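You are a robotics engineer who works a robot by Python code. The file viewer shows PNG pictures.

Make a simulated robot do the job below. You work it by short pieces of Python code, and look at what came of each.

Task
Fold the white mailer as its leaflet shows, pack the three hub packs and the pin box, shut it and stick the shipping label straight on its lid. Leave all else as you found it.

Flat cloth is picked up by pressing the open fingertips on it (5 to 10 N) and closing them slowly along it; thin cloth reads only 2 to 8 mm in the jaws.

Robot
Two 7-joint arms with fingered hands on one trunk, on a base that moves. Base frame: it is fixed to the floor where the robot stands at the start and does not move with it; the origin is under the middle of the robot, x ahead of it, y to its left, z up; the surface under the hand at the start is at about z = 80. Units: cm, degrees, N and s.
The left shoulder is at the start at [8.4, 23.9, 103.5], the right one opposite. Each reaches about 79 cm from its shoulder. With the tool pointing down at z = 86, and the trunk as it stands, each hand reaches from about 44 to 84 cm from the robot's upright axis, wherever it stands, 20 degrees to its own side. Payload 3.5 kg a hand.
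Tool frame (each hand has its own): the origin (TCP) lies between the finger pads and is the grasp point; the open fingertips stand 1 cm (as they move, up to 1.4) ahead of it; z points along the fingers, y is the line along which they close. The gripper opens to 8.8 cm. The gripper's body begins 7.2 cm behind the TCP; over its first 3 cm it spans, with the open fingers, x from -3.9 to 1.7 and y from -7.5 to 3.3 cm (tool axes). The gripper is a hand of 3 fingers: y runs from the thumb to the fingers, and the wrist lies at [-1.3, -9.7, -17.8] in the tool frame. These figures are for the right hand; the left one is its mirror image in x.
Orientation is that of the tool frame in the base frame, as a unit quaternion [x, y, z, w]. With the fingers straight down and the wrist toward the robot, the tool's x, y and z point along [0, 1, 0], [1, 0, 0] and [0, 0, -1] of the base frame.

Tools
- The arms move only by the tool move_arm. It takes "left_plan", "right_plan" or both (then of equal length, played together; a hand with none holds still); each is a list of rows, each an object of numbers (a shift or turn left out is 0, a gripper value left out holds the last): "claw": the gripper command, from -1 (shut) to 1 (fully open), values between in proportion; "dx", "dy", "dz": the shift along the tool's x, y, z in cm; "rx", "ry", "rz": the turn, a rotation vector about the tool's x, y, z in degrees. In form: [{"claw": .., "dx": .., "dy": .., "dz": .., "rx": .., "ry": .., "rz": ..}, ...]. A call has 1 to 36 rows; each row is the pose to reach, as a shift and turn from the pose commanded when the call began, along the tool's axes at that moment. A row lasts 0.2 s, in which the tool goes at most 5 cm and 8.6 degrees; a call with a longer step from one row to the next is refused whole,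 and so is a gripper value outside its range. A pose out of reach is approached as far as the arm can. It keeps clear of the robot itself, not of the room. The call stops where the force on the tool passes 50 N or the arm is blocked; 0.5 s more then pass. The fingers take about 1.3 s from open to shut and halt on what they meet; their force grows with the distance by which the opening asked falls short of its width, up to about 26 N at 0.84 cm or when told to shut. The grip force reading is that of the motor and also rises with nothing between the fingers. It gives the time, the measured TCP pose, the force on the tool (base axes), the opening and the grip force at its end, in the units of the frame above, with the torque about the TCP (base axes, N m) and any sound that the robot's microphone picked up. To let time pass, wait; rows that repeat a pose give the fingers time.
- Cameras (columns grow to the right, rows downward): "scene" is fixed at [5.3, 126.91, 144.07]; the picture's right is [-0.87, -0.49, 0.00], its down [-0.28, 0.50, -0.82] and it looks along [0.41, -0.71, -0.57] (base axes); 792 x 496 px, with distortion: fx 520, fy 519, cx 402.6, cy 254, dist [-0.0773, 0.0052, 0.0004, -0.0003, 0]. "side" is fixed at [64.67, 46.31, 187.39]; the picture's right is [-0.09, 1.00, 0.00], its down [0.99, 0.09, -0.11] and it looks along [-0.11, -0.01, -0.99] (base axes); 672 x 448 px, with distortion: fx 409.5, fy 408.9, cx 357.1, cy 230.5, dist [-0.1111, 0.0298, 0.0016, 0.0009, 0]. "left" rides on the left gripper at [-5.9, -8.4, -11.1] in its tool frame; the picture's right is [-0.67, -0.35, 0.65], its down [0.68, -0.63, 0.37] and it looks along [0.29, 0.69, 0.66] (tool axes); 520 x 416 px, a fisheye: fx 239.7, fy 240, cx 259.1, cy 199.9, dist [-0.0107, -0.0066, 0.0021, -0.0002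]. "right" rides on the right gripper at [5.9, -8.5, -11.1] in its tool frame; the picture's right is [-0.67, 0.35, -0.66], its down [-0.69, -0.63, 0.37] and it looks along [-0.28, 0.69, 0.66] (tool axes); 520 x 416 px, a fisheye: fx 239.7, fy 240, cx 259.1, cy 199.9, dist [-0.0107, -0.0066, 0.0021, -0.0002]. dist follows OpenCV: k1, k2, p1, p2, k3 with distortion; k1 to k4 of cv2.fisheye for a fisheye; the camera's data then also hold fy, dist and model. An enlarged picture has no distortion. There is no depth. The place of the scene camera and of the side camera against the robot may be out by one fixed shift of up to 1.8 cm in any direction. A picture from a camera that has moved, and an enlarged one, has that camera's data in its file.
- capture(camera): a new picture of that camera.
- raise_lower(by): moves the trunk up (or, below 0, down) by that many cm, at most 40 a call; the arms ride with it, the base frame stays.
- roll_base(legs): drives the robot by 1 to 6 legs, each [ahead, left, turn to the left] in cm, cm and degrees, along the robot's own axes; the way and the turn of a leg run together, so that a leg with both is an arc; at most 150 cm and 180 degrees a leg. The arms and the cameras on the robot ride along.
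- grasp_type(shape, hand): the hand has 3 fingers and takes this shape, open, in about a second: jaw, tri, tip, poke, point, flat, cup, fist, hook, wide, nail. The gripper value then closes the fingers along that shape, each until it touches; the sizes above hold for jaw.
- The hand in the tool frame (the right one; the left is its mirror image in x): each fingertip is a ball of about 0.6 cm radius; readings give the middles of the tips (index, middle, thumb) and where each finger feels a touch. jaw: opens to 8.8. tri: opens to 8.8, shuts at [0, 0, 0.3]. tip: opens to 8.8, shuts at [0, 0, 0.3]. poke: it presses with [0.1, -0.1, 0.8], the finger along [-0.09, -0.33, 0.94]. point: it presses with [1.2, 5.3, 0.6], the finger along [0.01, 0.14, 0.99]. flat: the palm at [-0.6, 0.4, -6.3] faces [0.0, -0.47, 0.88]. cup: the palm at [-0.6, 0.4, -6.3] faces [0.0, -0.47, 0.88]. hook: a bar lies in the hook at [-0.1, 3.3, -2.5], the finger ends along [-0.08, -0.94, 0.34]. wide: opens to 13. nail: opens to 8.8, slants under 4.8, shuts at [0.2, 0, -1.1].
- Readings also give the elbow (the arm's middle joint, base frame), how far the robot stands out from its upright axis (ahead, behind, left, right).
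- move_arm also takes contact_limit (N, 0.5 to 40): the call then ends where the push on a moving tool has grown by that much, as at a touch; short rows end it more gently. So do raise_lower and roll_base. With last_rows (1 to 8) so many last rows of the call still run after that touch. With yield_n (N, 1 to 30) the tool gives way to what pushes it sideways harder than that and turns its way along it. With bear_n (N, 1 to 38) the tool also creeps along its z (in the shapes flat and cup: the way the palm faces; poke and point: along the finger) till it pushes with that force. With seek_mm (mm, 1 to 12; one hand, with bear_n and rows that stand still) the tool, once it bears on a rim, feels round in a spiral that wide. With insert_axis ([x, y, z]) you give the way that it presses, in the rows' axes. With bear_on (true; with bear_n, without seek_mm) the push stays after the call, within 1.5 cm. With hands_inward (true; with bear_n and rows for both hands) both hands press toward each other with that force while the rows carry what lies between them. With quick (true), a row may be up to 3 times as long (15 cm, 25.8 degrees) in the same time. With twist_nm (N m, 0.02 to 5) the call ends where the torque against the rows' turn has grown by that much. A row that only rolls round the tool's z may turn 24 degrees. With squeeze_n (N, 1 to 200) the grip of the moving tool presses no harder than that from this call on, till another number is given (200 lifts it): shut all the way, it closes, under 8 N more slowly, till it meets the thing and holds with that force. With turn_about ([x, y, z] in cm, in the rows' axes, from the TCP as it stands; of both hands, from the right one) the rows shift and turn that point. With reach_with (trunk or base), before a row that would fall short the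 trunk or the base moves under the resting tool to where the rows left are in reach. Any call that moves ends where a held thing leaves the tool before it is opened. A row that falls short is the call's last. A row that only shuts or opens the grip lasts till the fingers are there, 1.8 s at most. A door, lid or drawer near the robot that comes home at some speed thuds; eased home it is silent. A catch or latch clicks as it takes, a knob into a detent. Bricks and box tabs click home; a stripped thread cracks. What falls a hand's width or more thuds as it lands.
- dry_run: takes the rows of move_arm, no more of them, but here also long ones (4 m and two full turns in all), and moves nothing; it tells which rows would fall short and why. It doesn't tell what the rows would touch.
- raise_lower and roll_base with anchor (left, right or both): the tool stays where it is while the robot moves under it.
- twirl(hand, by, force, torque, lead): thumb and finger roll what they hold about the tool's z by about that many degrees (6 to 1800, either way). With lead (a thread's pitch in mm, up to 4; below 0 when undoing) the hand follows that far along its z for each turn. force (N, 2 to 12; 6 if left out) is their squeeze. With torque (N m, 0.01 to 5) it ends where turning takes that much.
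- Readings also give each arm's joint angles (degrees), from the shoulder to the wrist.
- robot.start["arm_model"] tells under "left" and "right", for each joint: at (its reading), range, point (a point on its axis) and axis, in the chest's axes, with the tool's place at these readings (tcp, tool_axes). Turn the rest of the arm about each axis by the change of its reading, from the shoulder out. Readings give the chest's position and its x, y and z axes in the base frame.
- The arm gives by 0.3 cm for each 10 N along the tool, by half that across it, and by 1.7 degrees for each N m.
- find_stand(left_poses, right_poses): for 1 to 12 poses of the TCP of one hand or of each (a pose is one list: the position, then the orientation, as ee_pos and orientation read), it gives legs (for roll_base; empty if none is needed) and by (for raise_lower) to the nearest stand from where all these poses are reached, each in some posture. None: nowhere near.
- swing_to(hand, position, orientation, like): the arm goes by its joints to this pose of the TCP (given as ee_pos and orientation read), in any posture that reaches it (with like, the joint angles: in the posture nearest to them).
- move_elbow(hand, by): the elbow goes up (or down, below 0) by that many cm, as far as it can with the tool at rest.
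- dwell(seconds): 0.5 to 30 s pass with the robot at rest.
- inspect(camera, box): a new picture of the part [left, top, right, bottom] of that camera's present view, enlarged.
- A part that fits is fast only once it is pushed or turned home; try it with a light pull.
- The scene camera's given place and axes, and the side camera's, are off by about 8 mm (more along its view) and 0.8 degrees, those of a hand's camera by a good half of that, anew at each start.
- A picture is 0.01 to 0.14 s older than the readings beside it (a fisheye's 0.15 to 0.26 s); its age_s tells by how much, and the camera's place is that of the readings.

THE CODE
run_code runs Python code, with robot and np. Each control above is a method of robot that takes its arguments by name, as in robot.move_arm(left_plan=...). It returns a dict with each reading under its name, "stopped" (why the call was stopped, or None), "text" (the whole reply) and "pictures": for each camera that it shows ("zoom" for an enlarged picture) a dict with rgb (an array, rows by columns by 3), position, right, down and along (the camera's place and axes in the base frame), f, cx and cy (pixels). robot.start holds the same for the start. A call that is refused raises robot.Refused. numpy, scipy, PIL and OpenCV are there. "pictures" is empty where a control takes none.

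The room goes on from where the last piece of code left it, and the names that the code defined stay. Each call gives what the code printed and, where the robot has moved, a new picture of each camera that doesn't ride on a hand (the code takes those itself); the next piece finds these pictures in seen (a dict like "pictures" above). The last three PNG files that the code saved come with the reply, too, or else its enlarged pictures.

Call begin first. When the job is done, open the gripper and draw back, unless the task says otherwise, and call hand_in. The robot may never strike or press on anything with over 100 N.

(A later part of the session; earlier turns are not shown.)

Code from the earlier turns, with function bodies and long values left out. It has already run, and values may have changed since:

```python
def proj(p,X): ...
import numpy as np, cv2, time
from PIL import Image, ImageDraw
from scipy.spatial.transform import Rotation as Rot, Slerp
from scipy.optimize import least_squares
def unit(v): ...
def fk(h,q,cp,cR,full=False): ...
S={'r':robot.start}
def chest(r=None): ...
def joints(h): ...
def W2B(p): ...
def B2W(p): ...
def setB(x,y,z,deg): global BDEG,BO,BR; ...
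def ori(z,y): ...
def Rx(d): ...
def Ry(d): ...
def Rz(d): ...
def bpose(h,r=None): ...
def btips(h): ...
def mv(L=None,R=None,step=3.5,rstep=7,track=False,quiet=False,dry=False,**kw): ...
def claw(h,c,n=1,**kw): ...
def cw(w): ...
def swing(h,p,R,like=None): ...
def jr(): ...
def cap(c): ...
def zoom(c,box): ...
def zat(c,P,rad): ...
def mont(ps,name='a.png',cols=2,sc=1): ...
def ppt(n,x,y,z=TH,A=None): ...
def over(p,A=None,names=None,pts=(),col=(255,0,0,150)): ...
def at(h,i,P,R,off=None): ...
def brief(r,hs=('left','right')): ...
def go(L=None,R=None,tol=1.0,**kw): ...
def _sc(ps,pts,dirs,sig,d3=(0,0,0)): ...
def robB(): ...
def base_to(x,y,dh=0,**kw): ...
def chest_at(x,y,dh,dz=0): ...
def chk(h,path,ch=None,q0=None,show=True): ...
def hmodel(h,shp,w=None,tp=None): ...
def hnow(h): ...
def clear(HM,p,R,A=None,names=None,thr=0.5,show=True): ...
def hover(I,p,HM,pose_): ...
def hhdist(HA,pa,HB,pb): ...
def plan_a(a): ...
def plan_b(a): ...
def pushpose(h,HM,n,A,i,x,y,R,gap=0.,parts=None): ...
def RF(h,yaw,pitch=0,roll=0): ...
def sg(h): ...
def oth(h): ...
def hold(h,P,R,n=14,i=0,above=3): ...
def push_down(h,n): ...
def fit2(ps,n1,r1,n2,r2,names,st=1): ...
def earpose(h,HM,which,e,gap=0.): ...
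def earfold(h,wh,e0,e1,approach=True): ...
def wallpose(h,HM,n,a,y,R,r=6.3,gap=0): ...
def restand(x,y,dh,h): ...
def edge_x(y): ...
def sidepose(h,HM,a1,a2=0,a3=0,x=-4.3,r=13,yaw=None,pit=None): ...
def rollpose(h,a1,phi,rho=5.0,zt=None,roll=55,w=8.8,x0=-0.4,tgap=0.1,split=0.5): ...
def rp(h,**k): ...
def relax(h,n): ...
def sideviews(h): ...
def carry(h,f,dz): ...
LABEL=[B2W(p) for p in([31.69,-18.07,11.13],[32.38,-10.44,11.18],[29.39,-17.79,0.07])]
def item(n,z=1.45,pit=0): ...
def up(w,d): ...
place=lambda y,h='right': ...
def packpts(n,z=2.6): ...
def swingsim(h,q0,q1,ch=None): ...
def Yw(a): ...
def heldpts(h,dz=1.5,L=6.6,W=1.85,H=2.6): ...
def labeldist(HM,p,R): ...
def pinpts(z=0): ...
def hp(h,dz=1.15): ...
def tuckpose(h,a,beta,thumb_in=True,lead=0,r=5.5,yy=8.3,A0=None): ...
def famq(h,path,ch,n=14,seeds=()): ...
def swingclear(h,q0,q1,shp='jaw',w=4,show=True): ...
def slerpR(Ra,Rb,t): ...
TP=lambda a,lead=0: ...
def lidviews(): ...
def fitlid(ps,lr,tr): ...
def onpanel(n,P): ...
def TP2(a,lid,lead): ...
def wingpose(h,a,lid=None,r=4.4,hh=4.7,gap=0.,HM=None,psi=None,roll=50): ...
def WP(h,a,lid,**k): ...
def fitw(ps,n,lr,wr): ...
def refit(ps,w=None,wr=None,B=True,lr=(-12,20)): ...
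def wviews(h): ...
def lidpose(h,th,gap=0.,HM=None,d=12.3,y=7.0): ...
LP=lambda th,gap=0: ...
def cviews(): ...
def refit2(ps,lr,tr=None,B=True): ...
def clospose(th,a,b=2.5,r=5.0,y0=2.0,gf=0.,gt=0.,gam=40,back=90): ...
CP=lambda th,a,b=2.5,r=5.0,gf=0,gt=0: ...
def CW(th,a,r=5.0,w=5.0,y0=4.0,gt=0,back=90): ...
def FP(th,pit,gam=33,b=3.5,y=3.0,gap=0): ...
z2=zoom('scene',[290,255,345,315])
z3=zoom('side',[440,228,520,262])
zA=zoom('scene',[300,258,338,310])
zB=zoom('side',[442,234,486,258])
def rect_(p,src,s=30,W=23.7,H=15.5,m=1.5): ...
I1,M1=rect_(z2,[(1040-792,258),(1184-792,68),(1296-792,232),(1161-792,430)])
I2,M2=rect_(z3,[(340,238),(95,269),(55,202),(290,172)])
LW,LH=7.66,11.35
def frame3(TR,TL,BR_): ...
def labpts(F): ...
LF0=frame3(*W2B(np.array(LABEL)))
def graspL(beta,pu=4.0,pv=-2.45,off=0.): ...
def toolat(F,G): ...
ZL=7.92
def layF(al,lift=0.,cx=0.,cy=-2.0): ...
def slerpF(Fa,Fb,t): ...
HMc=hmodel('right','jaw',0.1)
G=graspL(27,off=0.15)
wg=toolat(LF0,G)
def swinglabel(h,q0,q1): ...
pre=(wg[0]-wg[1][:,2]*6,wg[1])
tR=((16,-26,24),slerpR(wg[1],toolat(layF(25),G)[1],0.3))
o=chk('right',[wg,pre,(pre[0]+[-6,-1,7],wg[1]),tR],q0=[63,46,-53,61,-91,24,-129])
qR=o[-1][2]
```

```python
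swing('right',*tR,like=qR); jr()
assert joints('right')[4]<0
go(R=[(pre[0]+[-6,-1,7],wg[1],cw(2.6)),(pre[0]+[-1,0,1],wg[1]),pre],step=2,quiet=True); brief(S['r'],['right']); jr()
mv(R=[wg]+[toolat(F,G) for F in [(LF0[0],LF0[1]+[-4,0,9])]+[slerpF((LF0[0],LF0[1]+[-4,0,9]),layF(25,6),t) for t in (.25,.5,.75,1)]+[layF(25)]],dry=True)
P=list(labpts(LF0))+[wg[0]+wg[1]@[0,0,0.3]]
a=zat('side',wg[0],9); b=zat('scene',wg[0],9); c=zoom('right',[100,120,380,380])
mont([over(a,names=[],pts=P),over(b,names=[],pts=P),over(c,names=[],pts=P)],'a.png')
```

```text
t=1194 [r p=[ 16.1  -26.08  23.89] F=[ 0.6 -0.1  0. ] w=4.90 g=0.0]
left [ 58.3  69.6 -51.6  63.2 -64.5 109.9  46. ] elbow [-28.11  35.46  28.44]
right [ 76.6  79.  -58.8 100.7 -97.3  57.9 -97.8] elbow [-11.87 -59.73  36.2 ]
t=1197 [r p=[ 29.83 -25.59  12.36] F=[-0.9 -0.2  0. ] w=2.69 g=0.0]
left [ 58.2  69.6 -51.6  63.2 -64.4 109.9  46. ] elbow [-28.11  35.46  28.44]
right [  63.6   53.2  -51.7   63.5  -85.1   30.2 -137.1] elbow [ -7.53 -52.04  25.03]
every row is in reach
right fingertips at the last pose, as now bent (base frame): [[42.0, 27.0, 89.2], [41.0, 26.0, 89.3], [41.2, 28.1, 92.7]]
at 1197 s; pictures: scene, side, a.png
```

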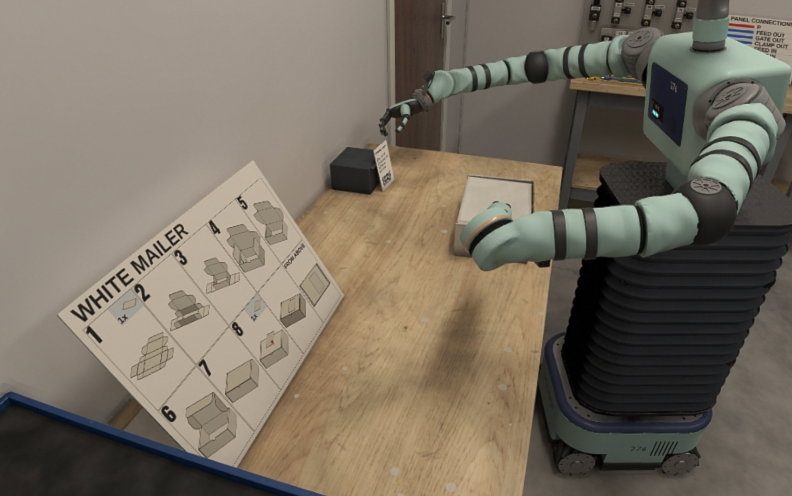

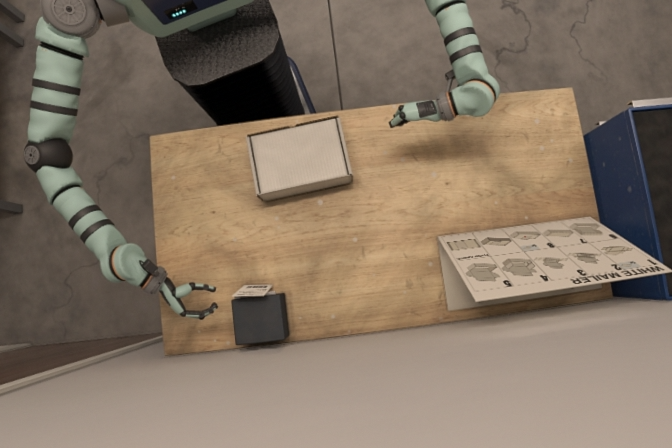

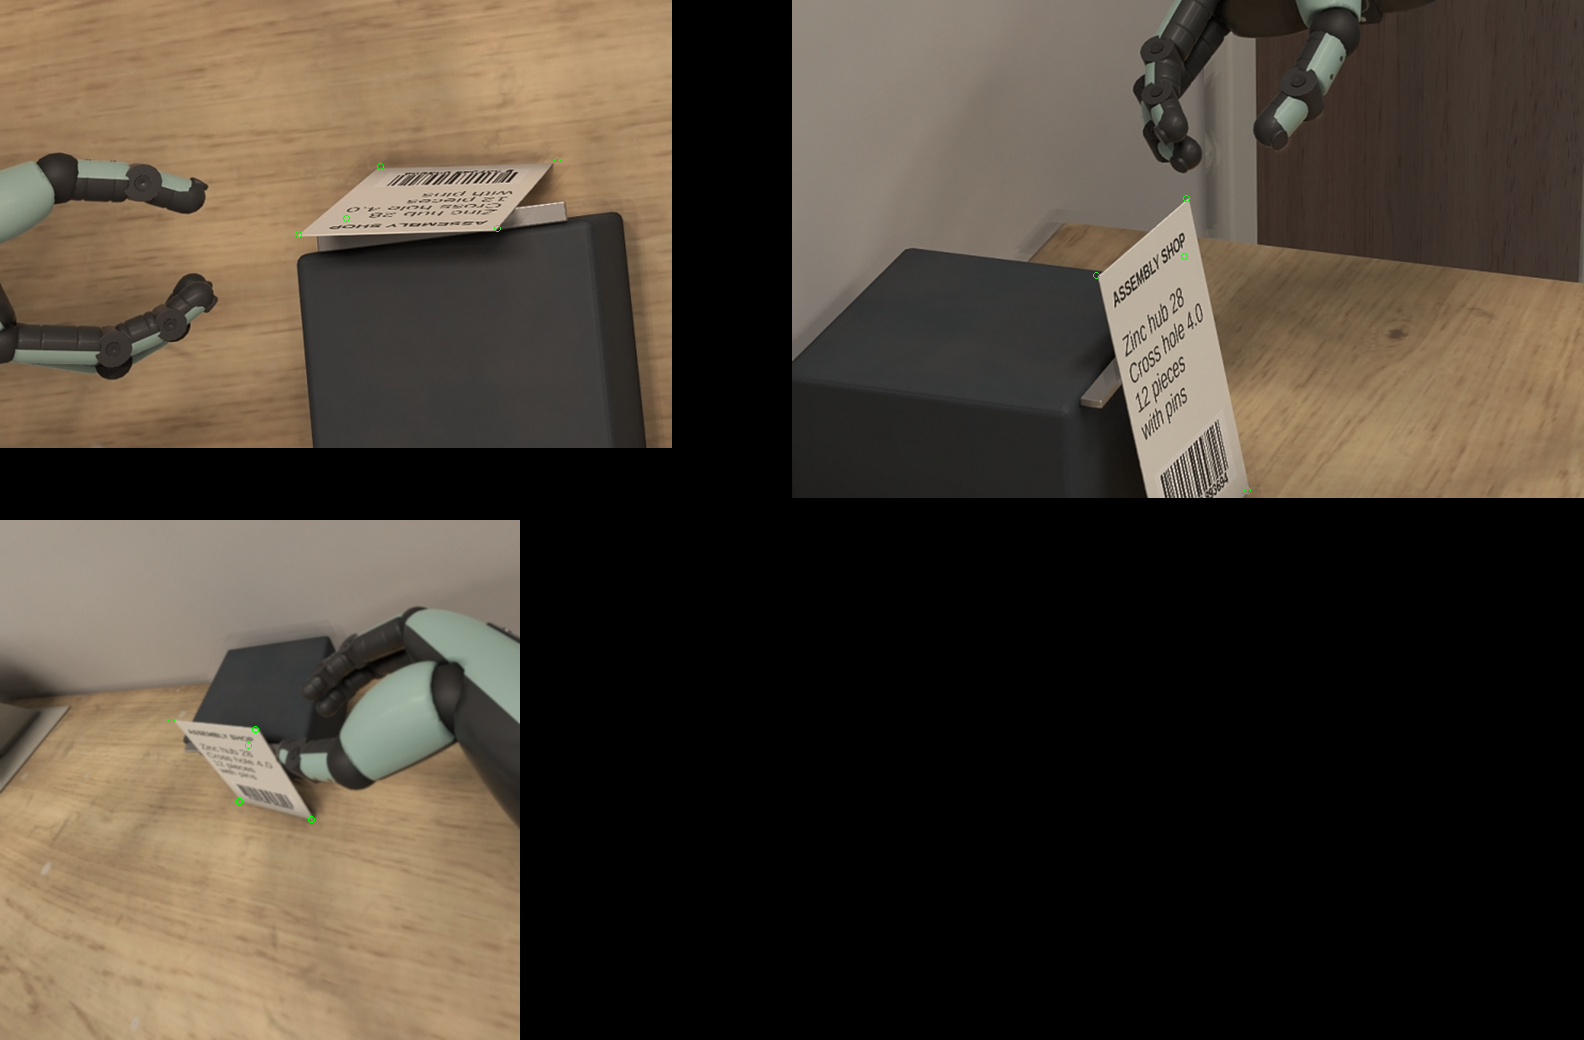

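```python
go(R=[(wg[0]-wg[1][:,2]*2.5,wg[1])],step=0.8,quiet=True); go(R=[wg],step=0.3,contact_limit=2); print(btips('right')); print((btips('right')-LF0[1])@LF0[0])
a=zat('side',wg[0],7); b=zat('scene',wg[0],7)
mont([over(a,names=[],pts=P),over(b,names=[],pts=P)],'a.png')
```

```text
t=1200 [r p=[ 30.   -20.12   9.68] F=[ 0.4 -0.6  0.2] w=2.69 g=0.1]
[[ 31.89 -19.98   9.68]
 [ 31.56 -20.55   8.37]
 [ 28.16 -19.67  10.05]]
[[ 4.49 -2.18 -1.62]
 [ 3.17 -2.8  -1.68]
 [ 4.1  -2.55  2.09]]
at 1201 s; pictures: scene, side, a.png
```

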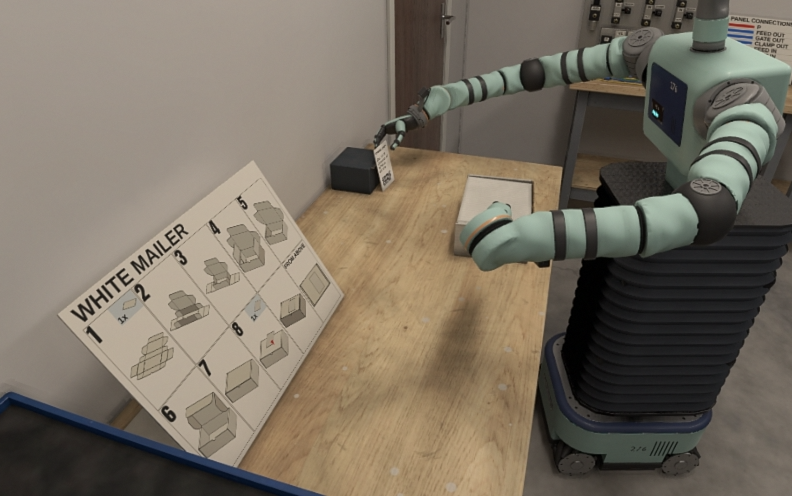

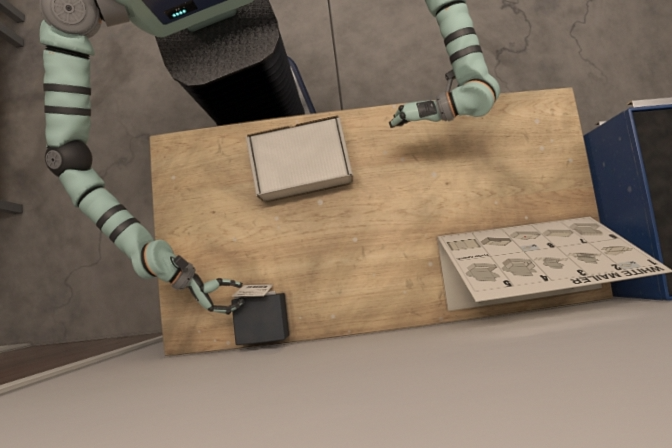

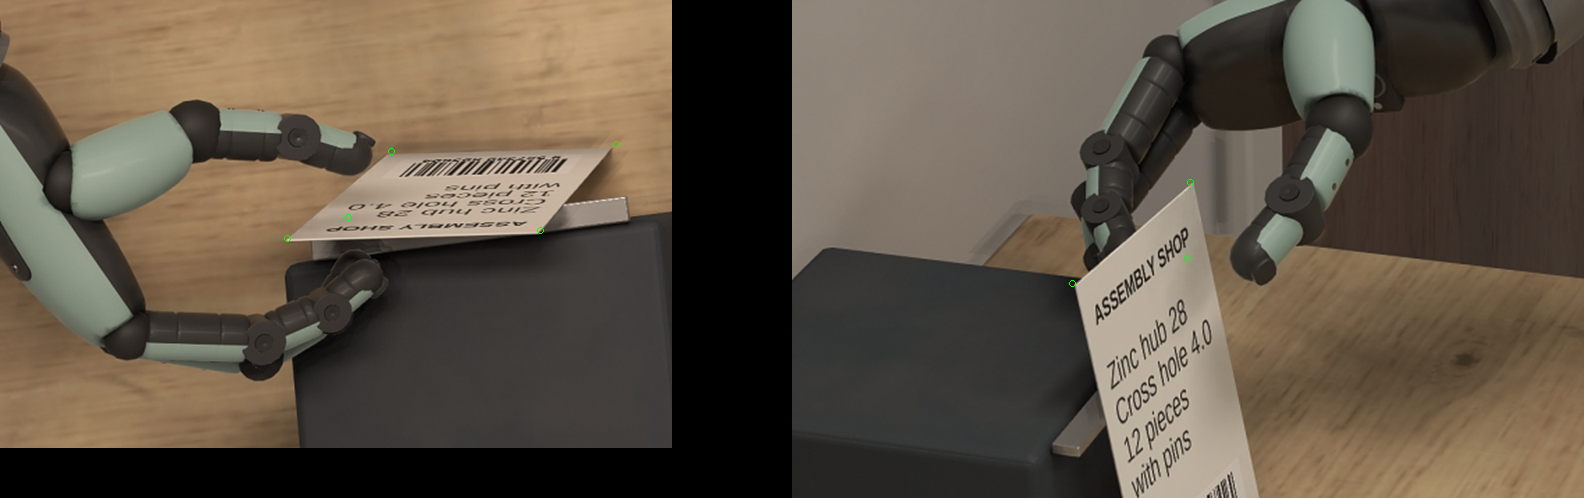

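```python
r=claw('right',-1,6,squeeze_n=7); brief(r,['right']); print(S['r']['right_fingertips'])
b0=zat('scene',LF0[1],8)
p,R=bpose('right'); Fp=(LF0[0],LF0[1])
go(R=[(p+[-0.8,0.1,1.2],R)],step=0.3); 
def heldF(G): p,R=bpose('right'); Rl=R@G[0].T; return Rl,p-Rl@G[1]
G0=graspL(27); F=heldF(G0); P=labpts(F)
a=zat('side',F[1],8); b=zat('scene',F[1],8)
mont([b0,over(b,names=[],pts=P),over(a,names=[],pts=P),over(cap('right'),names=[],pts=P)],'a.png')
```

```text
t=1204 [r p=[ 29.9  -20.15   9.66] F=[ 0.4 -0.6  0.5] w=0.04 g=6.9]
  | right_touch: [[0.42, -0.17, 0.23], [-0.9, -0.21, 0.26], [0.0, -0.17, 0.26]]
[[0.49, 0.16, 0.28], [-0.91, 0.31, 0.29], [0.05, -0.67, 0.13]]
t=1205 [r p=[ 29.11 -20.12  10.74] F=[-0.1 -0.3 -0.3] w=0.00 g=7.0]
  | right_touch: [[0.48, -0.21, 0.18], [-0.89, -0.21, 0.28], [0.04, -0.22, 0.25]]
at 1205 s; pictures: scene, side, a.png
```

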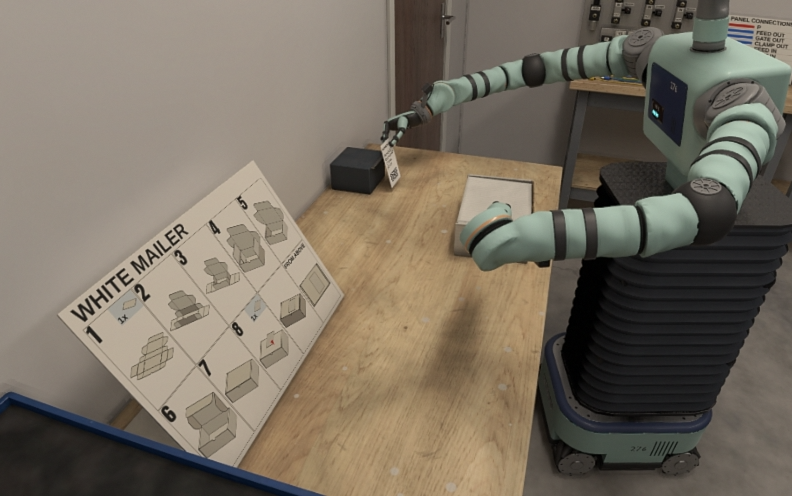

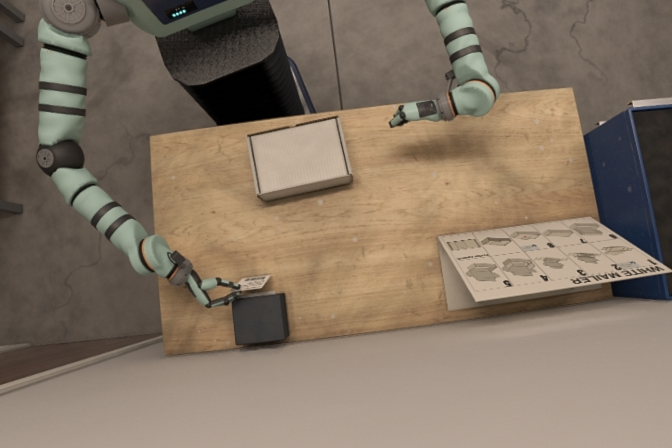

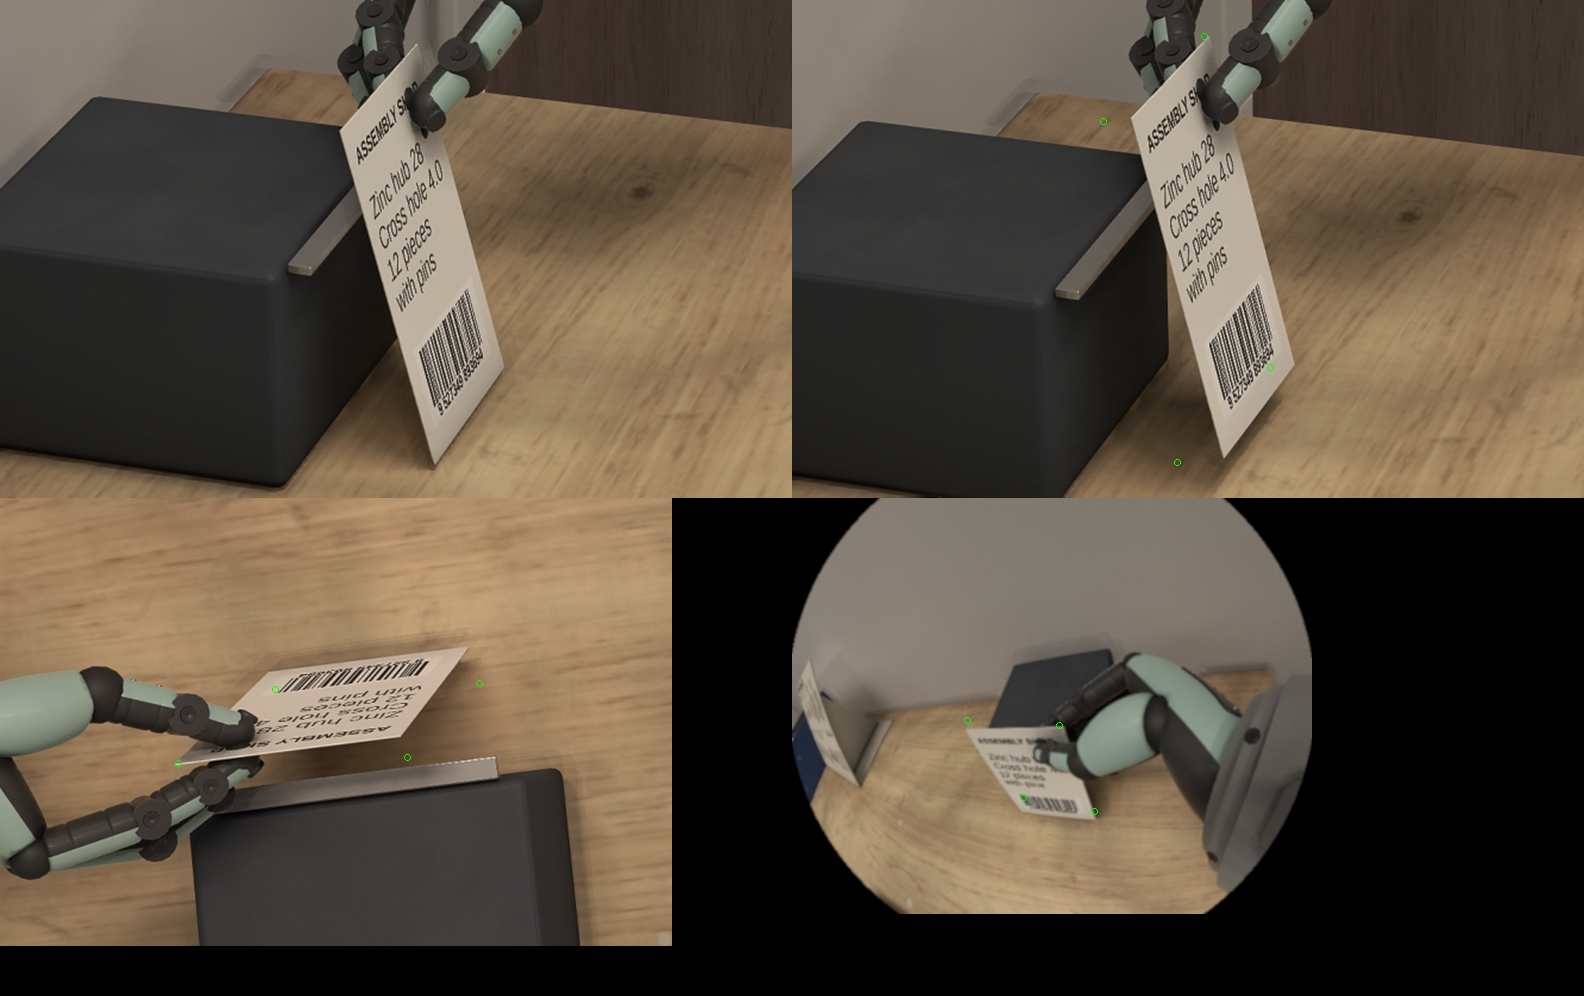

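```python
from scipy.optimize import minimize
def fitLclicks(obs,F0):
    def mk(x): return (Rot.from_rotvec(x[:3]).as_matrix()@F0[0],F0[1]+x[3:])
    def res(x):
        P=B2W(labpts(mk(x))); return np.concatenate([(proj(p,P[i])-np.array(uv))*np.linalg.norm(P[i]-p['position'])/p['f'] for p,d in obs for i,uv in d.items()])
    o=least_squares(res,np.zeros(6)); print('click fit rms cm',np.sqrt(np.mean(o.fun**2)).round(3)); return mk(o.x)
def _ledges(F):
    P=labpts(F); pts=[];dirs=[]
    for a_,b_ in zip(P,np.roll(P,-1,0)):
        k=int(np.linalg.norm(b_-a_)/0.15); t=(np.arange(k)+.5)/k; pts.append(a_+t[:,None]*(b_-a_)); dirs.append(np.tile(unit(b_-a_),(k,1)))
    return np.concatenate(pts),np.concatenate(dirs)
def fitL(ps,F0,sigs=(6,2.5,0.8),flat=False):
    def mk(x):
        if flat: return (Rz(np.degrees(x[0]/5))@F0[0],F0[1]+[x[1],x[2],0])
        return (Rot.from_rotvec(x[:3]/5).as_matrix()@F0[0],F0[1]+x[3:])
    n=3 if flat else 6; x=np.zeros(n)
    for sig in sigs:
        o=minimize(lambda x:-_sc(ps,*_ledges(mk(x)),sig),x,method='Nelder-Mead',options=dict(initial_simplex=np.vstack([x,x+np.eye(n)*0.03*sig]),xatol=.003,fatol=1e-4,maxiter=1500)); x=o.x
    return mk(x)
def Gof(F): p,R=bpose('right'); return F[0].T@R,F[0].T@(p-F[1])
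def descF(F):
    e=Rot.from_matrix(F[0]).as_euler('xyz',degrees=True); print('label centre',F[1].round(2),'roll,pitch,yaw',e.round(1),'corners',labpts(F).round(2).tolist())
def overL(p,F,names=[]):
    I=over(p,names=names); D=ImageDraw.Draw(I,'RGBA')
    for q in labpts(F):
        u=proj(p,B2W(q)); D.ellipse([u[0]-4,u[1]-4,u[0]+4,u[1]+4],outline=(0,255,0,255))
    return I
F=fitLclicks([(b,{0:(418,38),1:(339,118),2:(432,458),3:(503,364)}),(a,{0:(178,267),1:(401,238),2:(469,149),3:(268,174)})],F)
G1=Gof(F); print('turn in hand',np.degrees(Rot.from_matrix(G1[0]@G0[0].T).as_rotvec()).round(1),G1[1].round(2),G0[1].round(2))
Fu=(F[0],F[1]+[-5,0,7]); Fe=layF(25,6)
pth=[toolat(f,G1) for f in [Fu]+[slerpF(Fu,Fe,t) for t in (.25,.5,.75,1)]]
print([labpts(f)[:,2].min().round(1) for f in [Fu]+[slerpF(Fu,Fe,t) for t in (.25,.5,.75,1)]])
chk('right',pth+[toolat(layF(25),G1)])
for al in (20,25,30): print(al,min((round(float(v[0]),2),n,str(v[1])) for n,v in clear(hnow('right'),*toolat(layF(al),G1),show=False).items()))
go(R=pth[:1],step=1.0,quiet=True); go(R=pth[1:3],step=1.2,rstep=4); 
F=heldF(G1); a=zat('side',F[1],10); b=zat('scene',F[1],10); mont([overL(a,F),overL(b,F)],'a.png')
```

```text
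click fit rms cm 0.064
turn in hand [-5.6 -3.5 -0.4] [ 4.19 -2.56 -0.23] [ 4.14 -2.72  0.  ]
[np.float64(8.2), np.float64(9.2), np.float64(10.4), np.float64(12.0), np.float64(13.9)]
  e=0.0 mg=48 [  70.   62.  -62.   86. -116.   27.  -90.] elbow [ -8. -54.  29.] wrist [ 13. -35.  26.]
  e=0.0 mg=47 [  79.   59.  -66.   92. -117.   50.  -83.] elbow [ -6. -52.  32.] wrist [ 11. -29.  31.]
  e=0.0 mg=54 [  87.   53.  -70.   90. -110.   69.  -80.] elbow [ -4. -48.  34.] wrist [ 11. -24.  34.]
  e=0.0 mg=60 [  92.   45.  -72.   84. -102.   83.  -77.] elbow [ -3. -44.  35.] wrist [ 11. -18.  35.]
  e=0.0 mg=59 [ 93.  36. -73.  76. -94.  95. -75.] elbow [ -3. -39.  34.] wrist [ 10. -13.  33.]
  e=0.0 mg=57 [ 88.  34. -75.  75. -96.  90. -75.] elbow [ -3. -39.  31.] wrist [ 10. -13.  27.]
20 (0.16, 'lid', 'middle')
25 (1.01, 'lid', 'middle')
30 (1.85, 'lid', 'middle')
t=1211 [r p=[ 14.71 -12.05  17.51] F=[-0.5 -0.6  0.5] w=0.00 g=7.4]
  | right_touch: [[0.49, -0.29, 0.29], [-0.86, -0.21, 0.15], [-0.09, -0.17, 0.37]]
at 1211 s; pictures: scene, side, a.png
```

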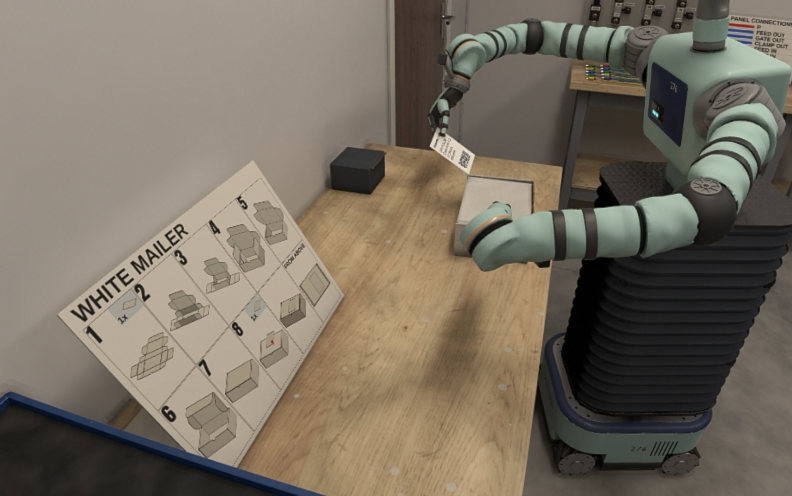

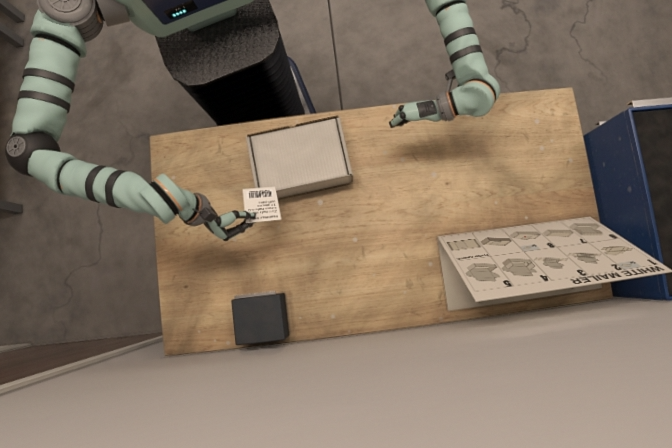

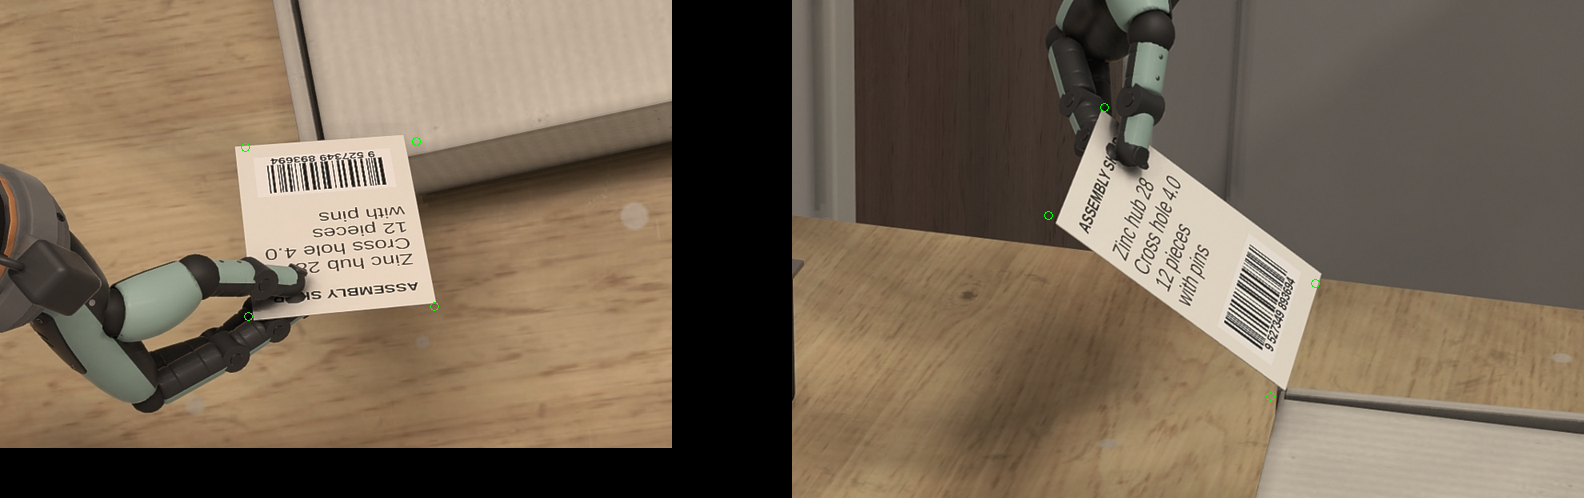

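```python
F=fitLclicks([(b,{1:(264,222),2:(495,389),3:(530,274)}),(a,{0:(253,320),1:(435,303),2:(404,135),3:(236,147)})],F); G1=Gof(F)
go(R=[toolat(slerpF(Fu,Fe,0.75),G1),toolat(Fe,G1),toolat(layF(25,2.5),G1)],step=1.2,rstep=4)
Rpin=RF('left',-88,0,-12)
pin=lambda z,y=0.9,x=0.3: at('left',0,(x,y,z),Rpin)
chk('left',[((0,14,14),Rpin),pin(13),pin(9)]); print(hhdist(hnow('right'),toolat(layF(25),G1),hnow('left'),pin(9)))
F=heldF(G1); ps=[zat('side',F[1],10),zat('scene',F[1],10)]
F=fitL(ps,F); descF(F); G1=Gof(F)
mont([overL(ps[0],F,['lid']),overL(ps[1],F,['lid'])],'a.png')
```

```text
click fit rms cm 0.06
t=1214 [r p=[ 4.23 -3.97 13.15] F=[ 0.1 -0.1  0.7] w=0.00 g=6.9]
  | right_touch: [[0.49, -0.09, 0.22], [-0.97, -0.27, 0.2], [-0.05, -0.17, 0.2]]
  e=0.0 mg=55 [ 65.  70. -54.  89. -73.  85.  81.] elbow [-27.  35.  30.] wrist [ 1. 27. 29.]
  e=0.0 mg=46 [ 70.  58. -57.  98. -80.  70. 105.] elbow [-22.  31.  28.] wrist [ 1. 14. 29.]
  e=0.0 mg=48 [ 66.  56. -58.  96. -81.  67. 102.] elbow [-22.  31.  26.] wrist [ 1. 14. 25.]
(2.8, np.str_('thumb'), np.str_('middle'))
label centre [ 0.06 -1.73 12.04] roll,pitch,yaw [-25.5  -0.7   0.4] corners [[5.74, -5.14, 13.76], [5.73, 1.77, 10.45], [-5.62, 1.69, 10.32], [-5.61, -5.23, 13.62]]
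at 1214 s; pictures: scene, side, a.png
```

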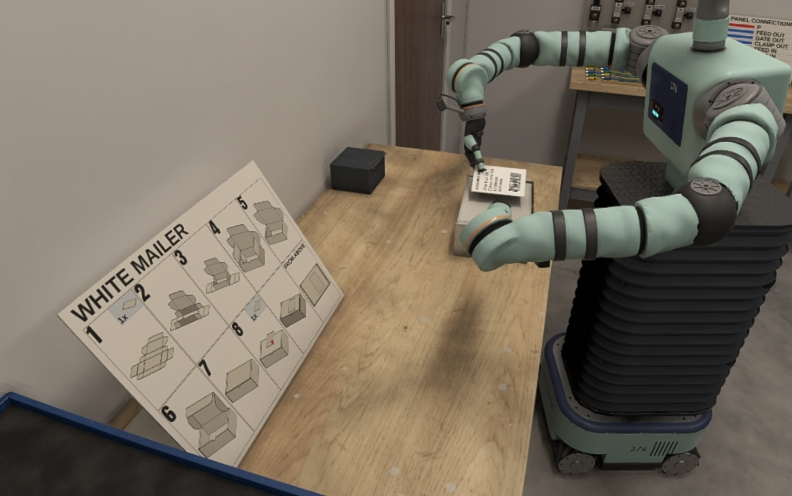

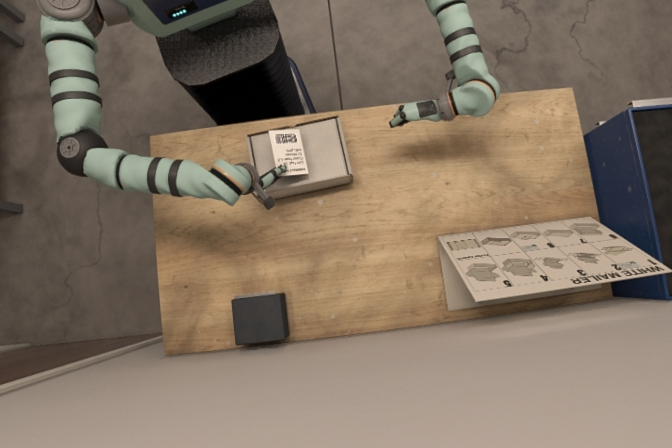

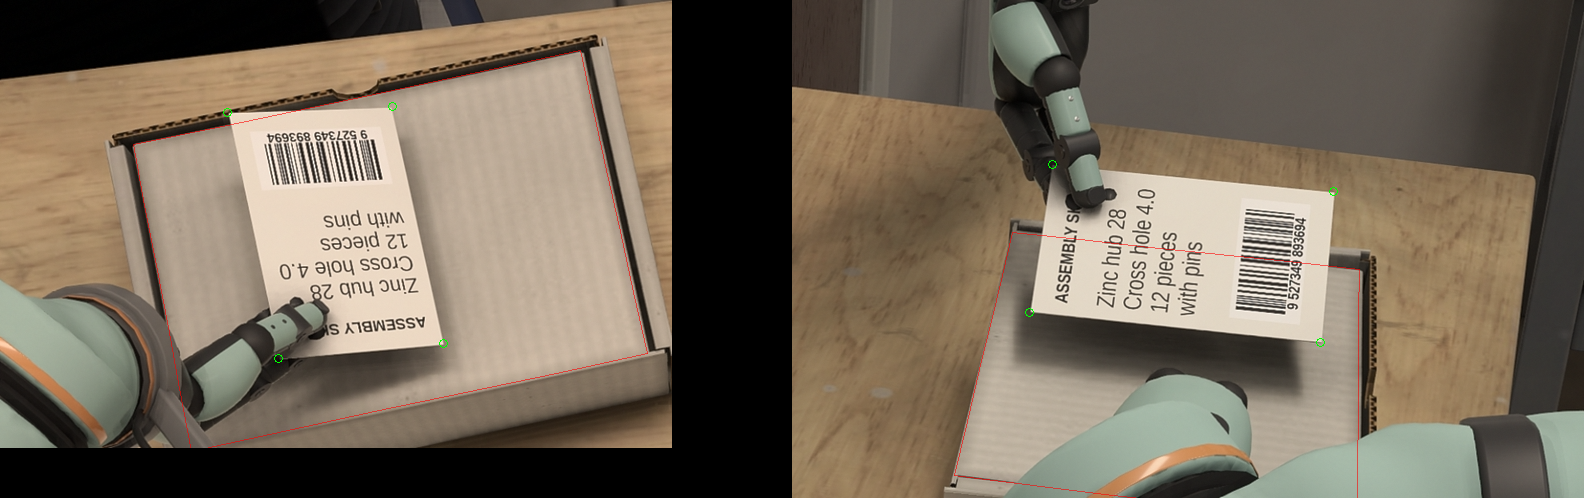

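```python
LW=7.58
ZL=ppt('lid',22.9,0,0)[2]; print('lid top',ZL,ppt('lid',17,0,0),ppt('lid',28.6,0,0))
def layF(al,lift=0.,cx=0.,cy=-2.0):
    R=Ry(-0.9)@Rx(-al); e=np.array([cx,cy+LW/2,ZL+lift]); return R,e-R@[0,LW/2,0]
go(R=[toolat(layF(25,0.5),G1)],step=0.4,rstep=2,track=True)
F=heldF(G1); ps=[zat('side',F[1],10),zat('scene',F[1],10)]; F=fitL(ps,F,sigs=(4,2,0.8)); descF(F); G1=Gof(F)
go(R=[toolat(layF(25,-0.1),G1)],step=0.15,rstep=2,contact_limit=2.5)
F=heldF(G1); ps=[zat('side',F[1],10),zat('scene',F[1],10)]; F=fitL(ps,F,sigs=(4,2,0.8)); descF(F)
clear(hnow('right'),*bpose('right'),thr=1.5)
mont([overL(ps[0],F,['lid']),overL(ps[1],F,['lid'])],'a.png')
```

```text
lid top 7.9179037434558674 [5.91 0.   8.02] [-5.69  0.    7.82]
t=1216 [r p=[ 4.   -3.83 11.3 ] F=[ 0.6 -0.2  0.2] w=0.00 g=6.9]
  | right_touch: [[0.55, -0.1, 0.27], [-0.97, -0.08, 0.18], [-0.09, -0.23, 0.14]]
label centre [-0.16 -1.56 10.24] roll,pitch,yaw [-25.4  -0.7   0.4] corners [[5.51, -4.94, 11.94], [5.51, 1.91, 8.69], [-5.84, 1.83, 8.54], [-5.84, -5.02, 11.79]]
t=1218 [r p=[ 4.14 -3.95 10.29] F=[-0.3 -0.4  0.9] w=0.00 g=7.0]
  | right_touch: [[0.39, -0.24, 0.2], [-0.95, -0.05, 0.09], [-0.09, -0.21, 0.23]]
label centre [ 0.03 -1.56  9.42] roll,pitch,yaw [-22.7  -1.6  -1.3] corners [[5.58, -5.18, 11.04], [5.82, 1.81, 8.11], [-5.52, 2.06, 7.8], [-5.76, -4.92, 10.73]]
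    lid:middle 1.0
at 1218 s; pictures: scene, side, a.png
```

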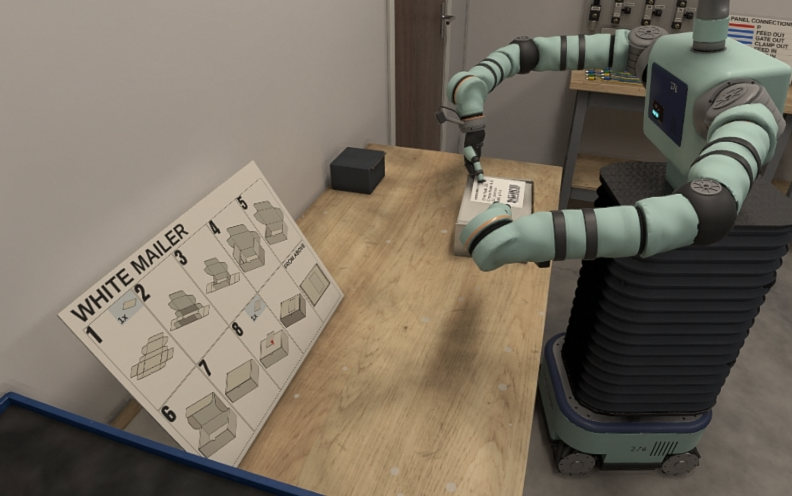

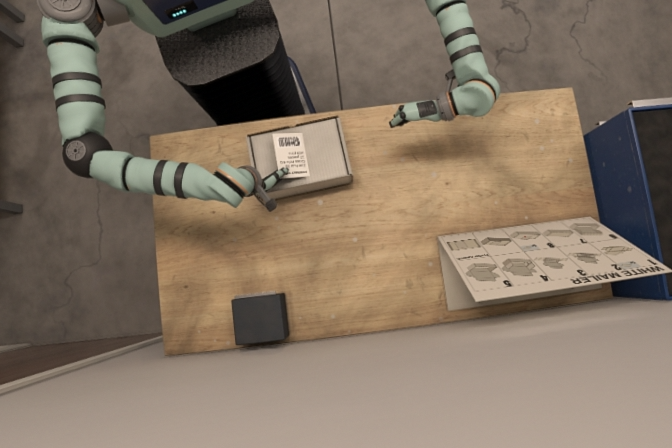

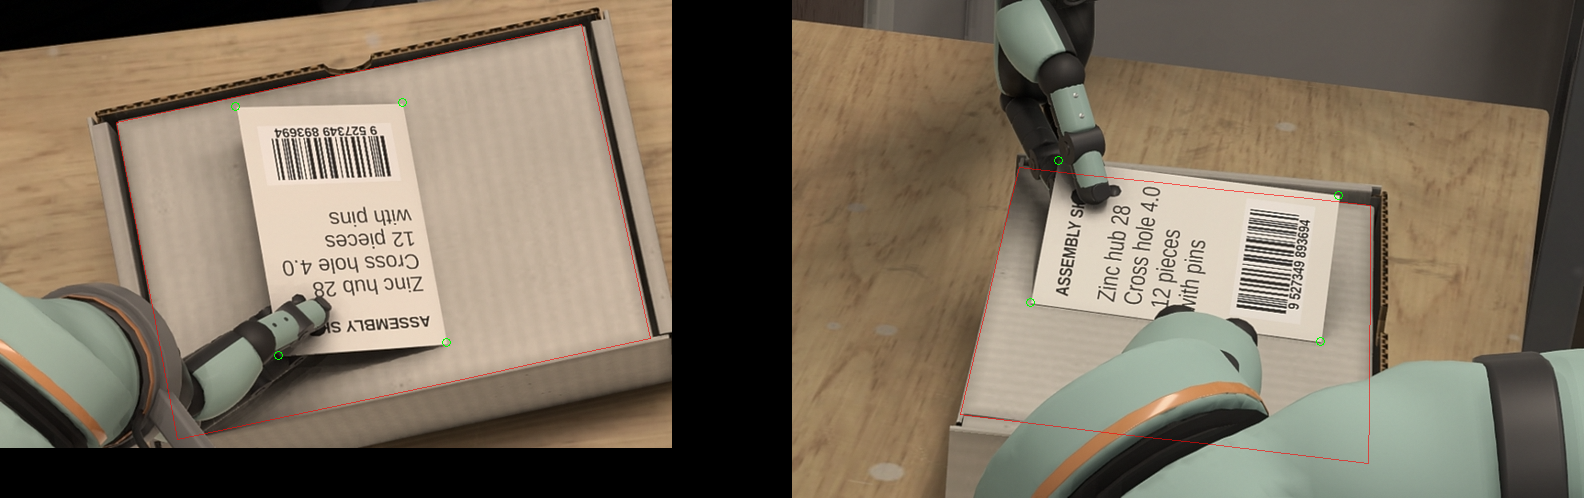

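```python
def edgeerr(F):
    P=labpts(F); e=P[1]-P[2]; return np.degrees(np.arctan2(e[1],e[0])),(P[1]+P[2])/2
for it in range(2):
    ya,m=edgeerr(F); print('edge yaw',round(ya,2),'mid',m.round(2))
    if abs(ya)<0.5 and abs(m[1]-1.79)<0.2 and abs(m[0])<0.2: break
    p,R=bpose('right'); M=Rz(-ya); pn=np.array([0,1.79,m[2]])+M@(p-m)
    go(R=[(p+[0,0,0.35],R),(pn+[0,0,0.35],M@R),(pn+[0,0,0.05],M@R)],step=0.15,rstep=0.7,quiet=True)
    Fg=(M@F[0],np.array([0,1.79,m[2]])+M@(F[1]-m))
    ps=[zat('side',F[1],10),zat('scene',F[1],10)]; F=fitL(ps,Fg,sigs=(4,2,0.8)); descF(F)
print(edgeerr(F)); brief(S['r'],['right'])
mont([overL(ps[0],F,['lid']),overL(ps[1],F,['lid'])],'a.png')
```

```text
edge yaw -1.3 mid [0.15 1.94 7.95]
label centre [ 0.   -1.63  9.44] roll,pitch,yaw [-22.5  -2.4  -0.6] corners [[5.58, -5.19, 11.12], [5.77, 1.81, 8.22], [-5.57, 1.92, 7.75], [-5.76, -5.08, 10.66]]
edge yaw -0.55 mid [0.1  1.87 7.99]
label centre [-0.06 -1.69  9.48] roll,pitch,yaw [-22.4  -2.9  -0.5] corners [[5.5, -5.24, 11.21], [5.71, 1.77, 8.33], [-5.62, 1.87, 7.75], [-5.83, -5.14, 10.63]]
(np.float64(-0.4951852591567498), array([0.04, 1.82, 8.04]))
t=1221 [r p=[ 4.04 -4.11 10.55] F=[ 0.  -0.2  0.2] w=0.00 g=7.1]
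  | right_touch: [[0.41, -0.09, 0.2], [-0.9, -0.15, 0.28], [-0.09, -0.22, 0.19]]
at 1221 s; pictures: scene, side, a.png
```

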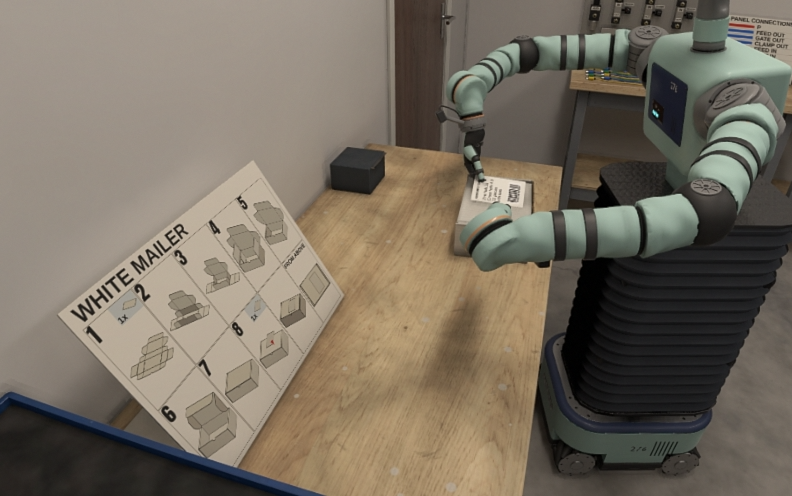

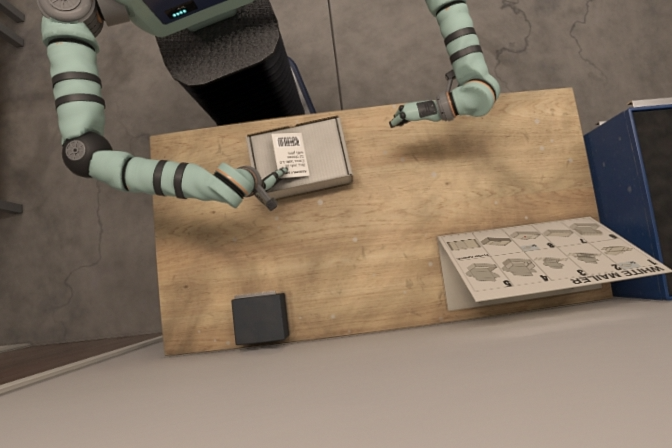

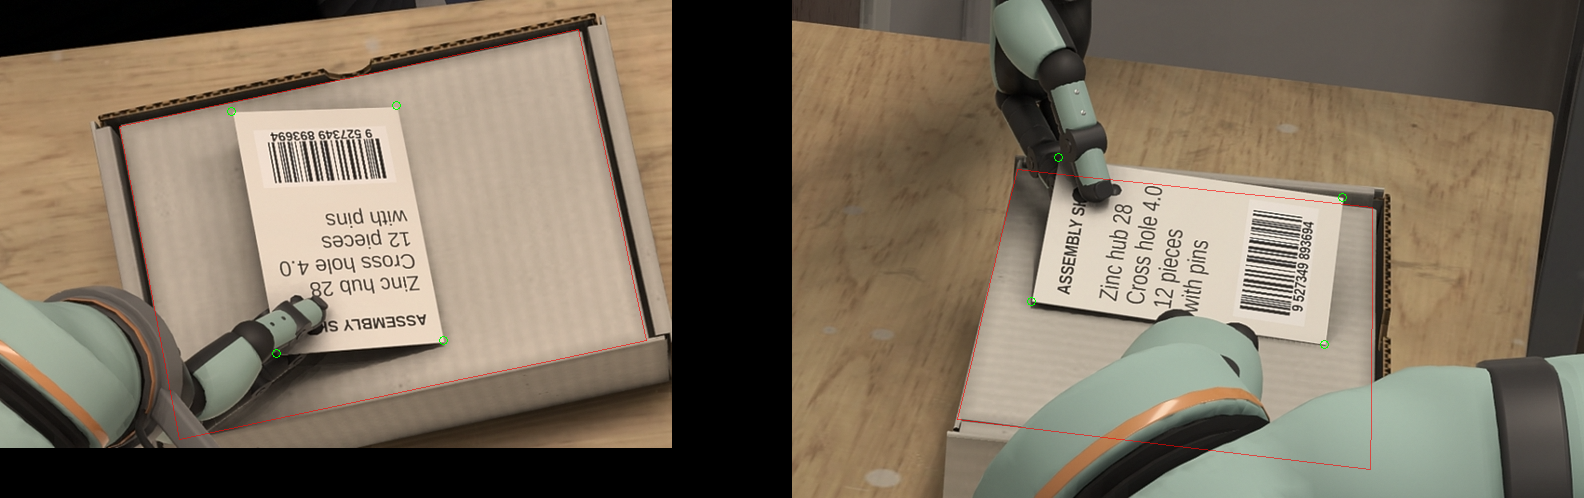

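```python
G1=Gof(F); w_=toolat(layF(22.5,0.0),G1); w_=(w_[0],Rz(0.2)@w_[1])
go(R=[(w_[0]+[0,0,0.25],w_[1]),w_],step=0.12,rstep=0.7,quiet=True)
ps=[zat('side',F[1],10),zat('scene',F[1],10)]; F=fitL(ps,heldF(G1),sigs=(4,2,0.8)); descF(F); print(edgeerr(F))
go(L=[((0,14,14),Rpin),pin(12.5,y=1.5),pin(10.0,y=0.85)],step=2,quiet=True); print(btips('left')[0]); print(hhdist(hnow('right'),bpose('right'),hnow('left'),bpose('left')))
ps=[zat('side',F[1],10),cap('left'),cap('right')]; F=fitL(ps[:1]+ps[2:],F,sigs=(2,0.8)); descF(F); print(edgeerr(F))
mont([overL(p,F,['lid']) for p in ps],'a.png')
```

```text
label centre [-0.01 -1.55  9.69] roll,pitch,yaw [-21.4   2.3  -0.4] corners [[5.69, -5.12, 10.85], [5.62, 1.94, 8.09], [-5.72, 2.01, 8.54], [-5.65, -5.05, 11.3]]
(np.float64(-0.3586190869095101), array([-0.05,  1.98,  8.32]))
[ 0.13  0.98 10.08]
(3.7, np.str_('thumb'), np.str_('middle'))
label centre [ 0.09 -1.62  9.93] roll,pitch,yaw [-21.    2.3   0.5] corners [[5.85, -5.11, 11.05], [5.68, 1.96, 8.34], [-5.66, 1.87, 8.8], [-5.49, -5.2, 11.51]]
(np.float64(0.4551754856554215), array([0.01, 1.92, 8.57]))
at 1226 s; pictures: scene, side, a.png
```

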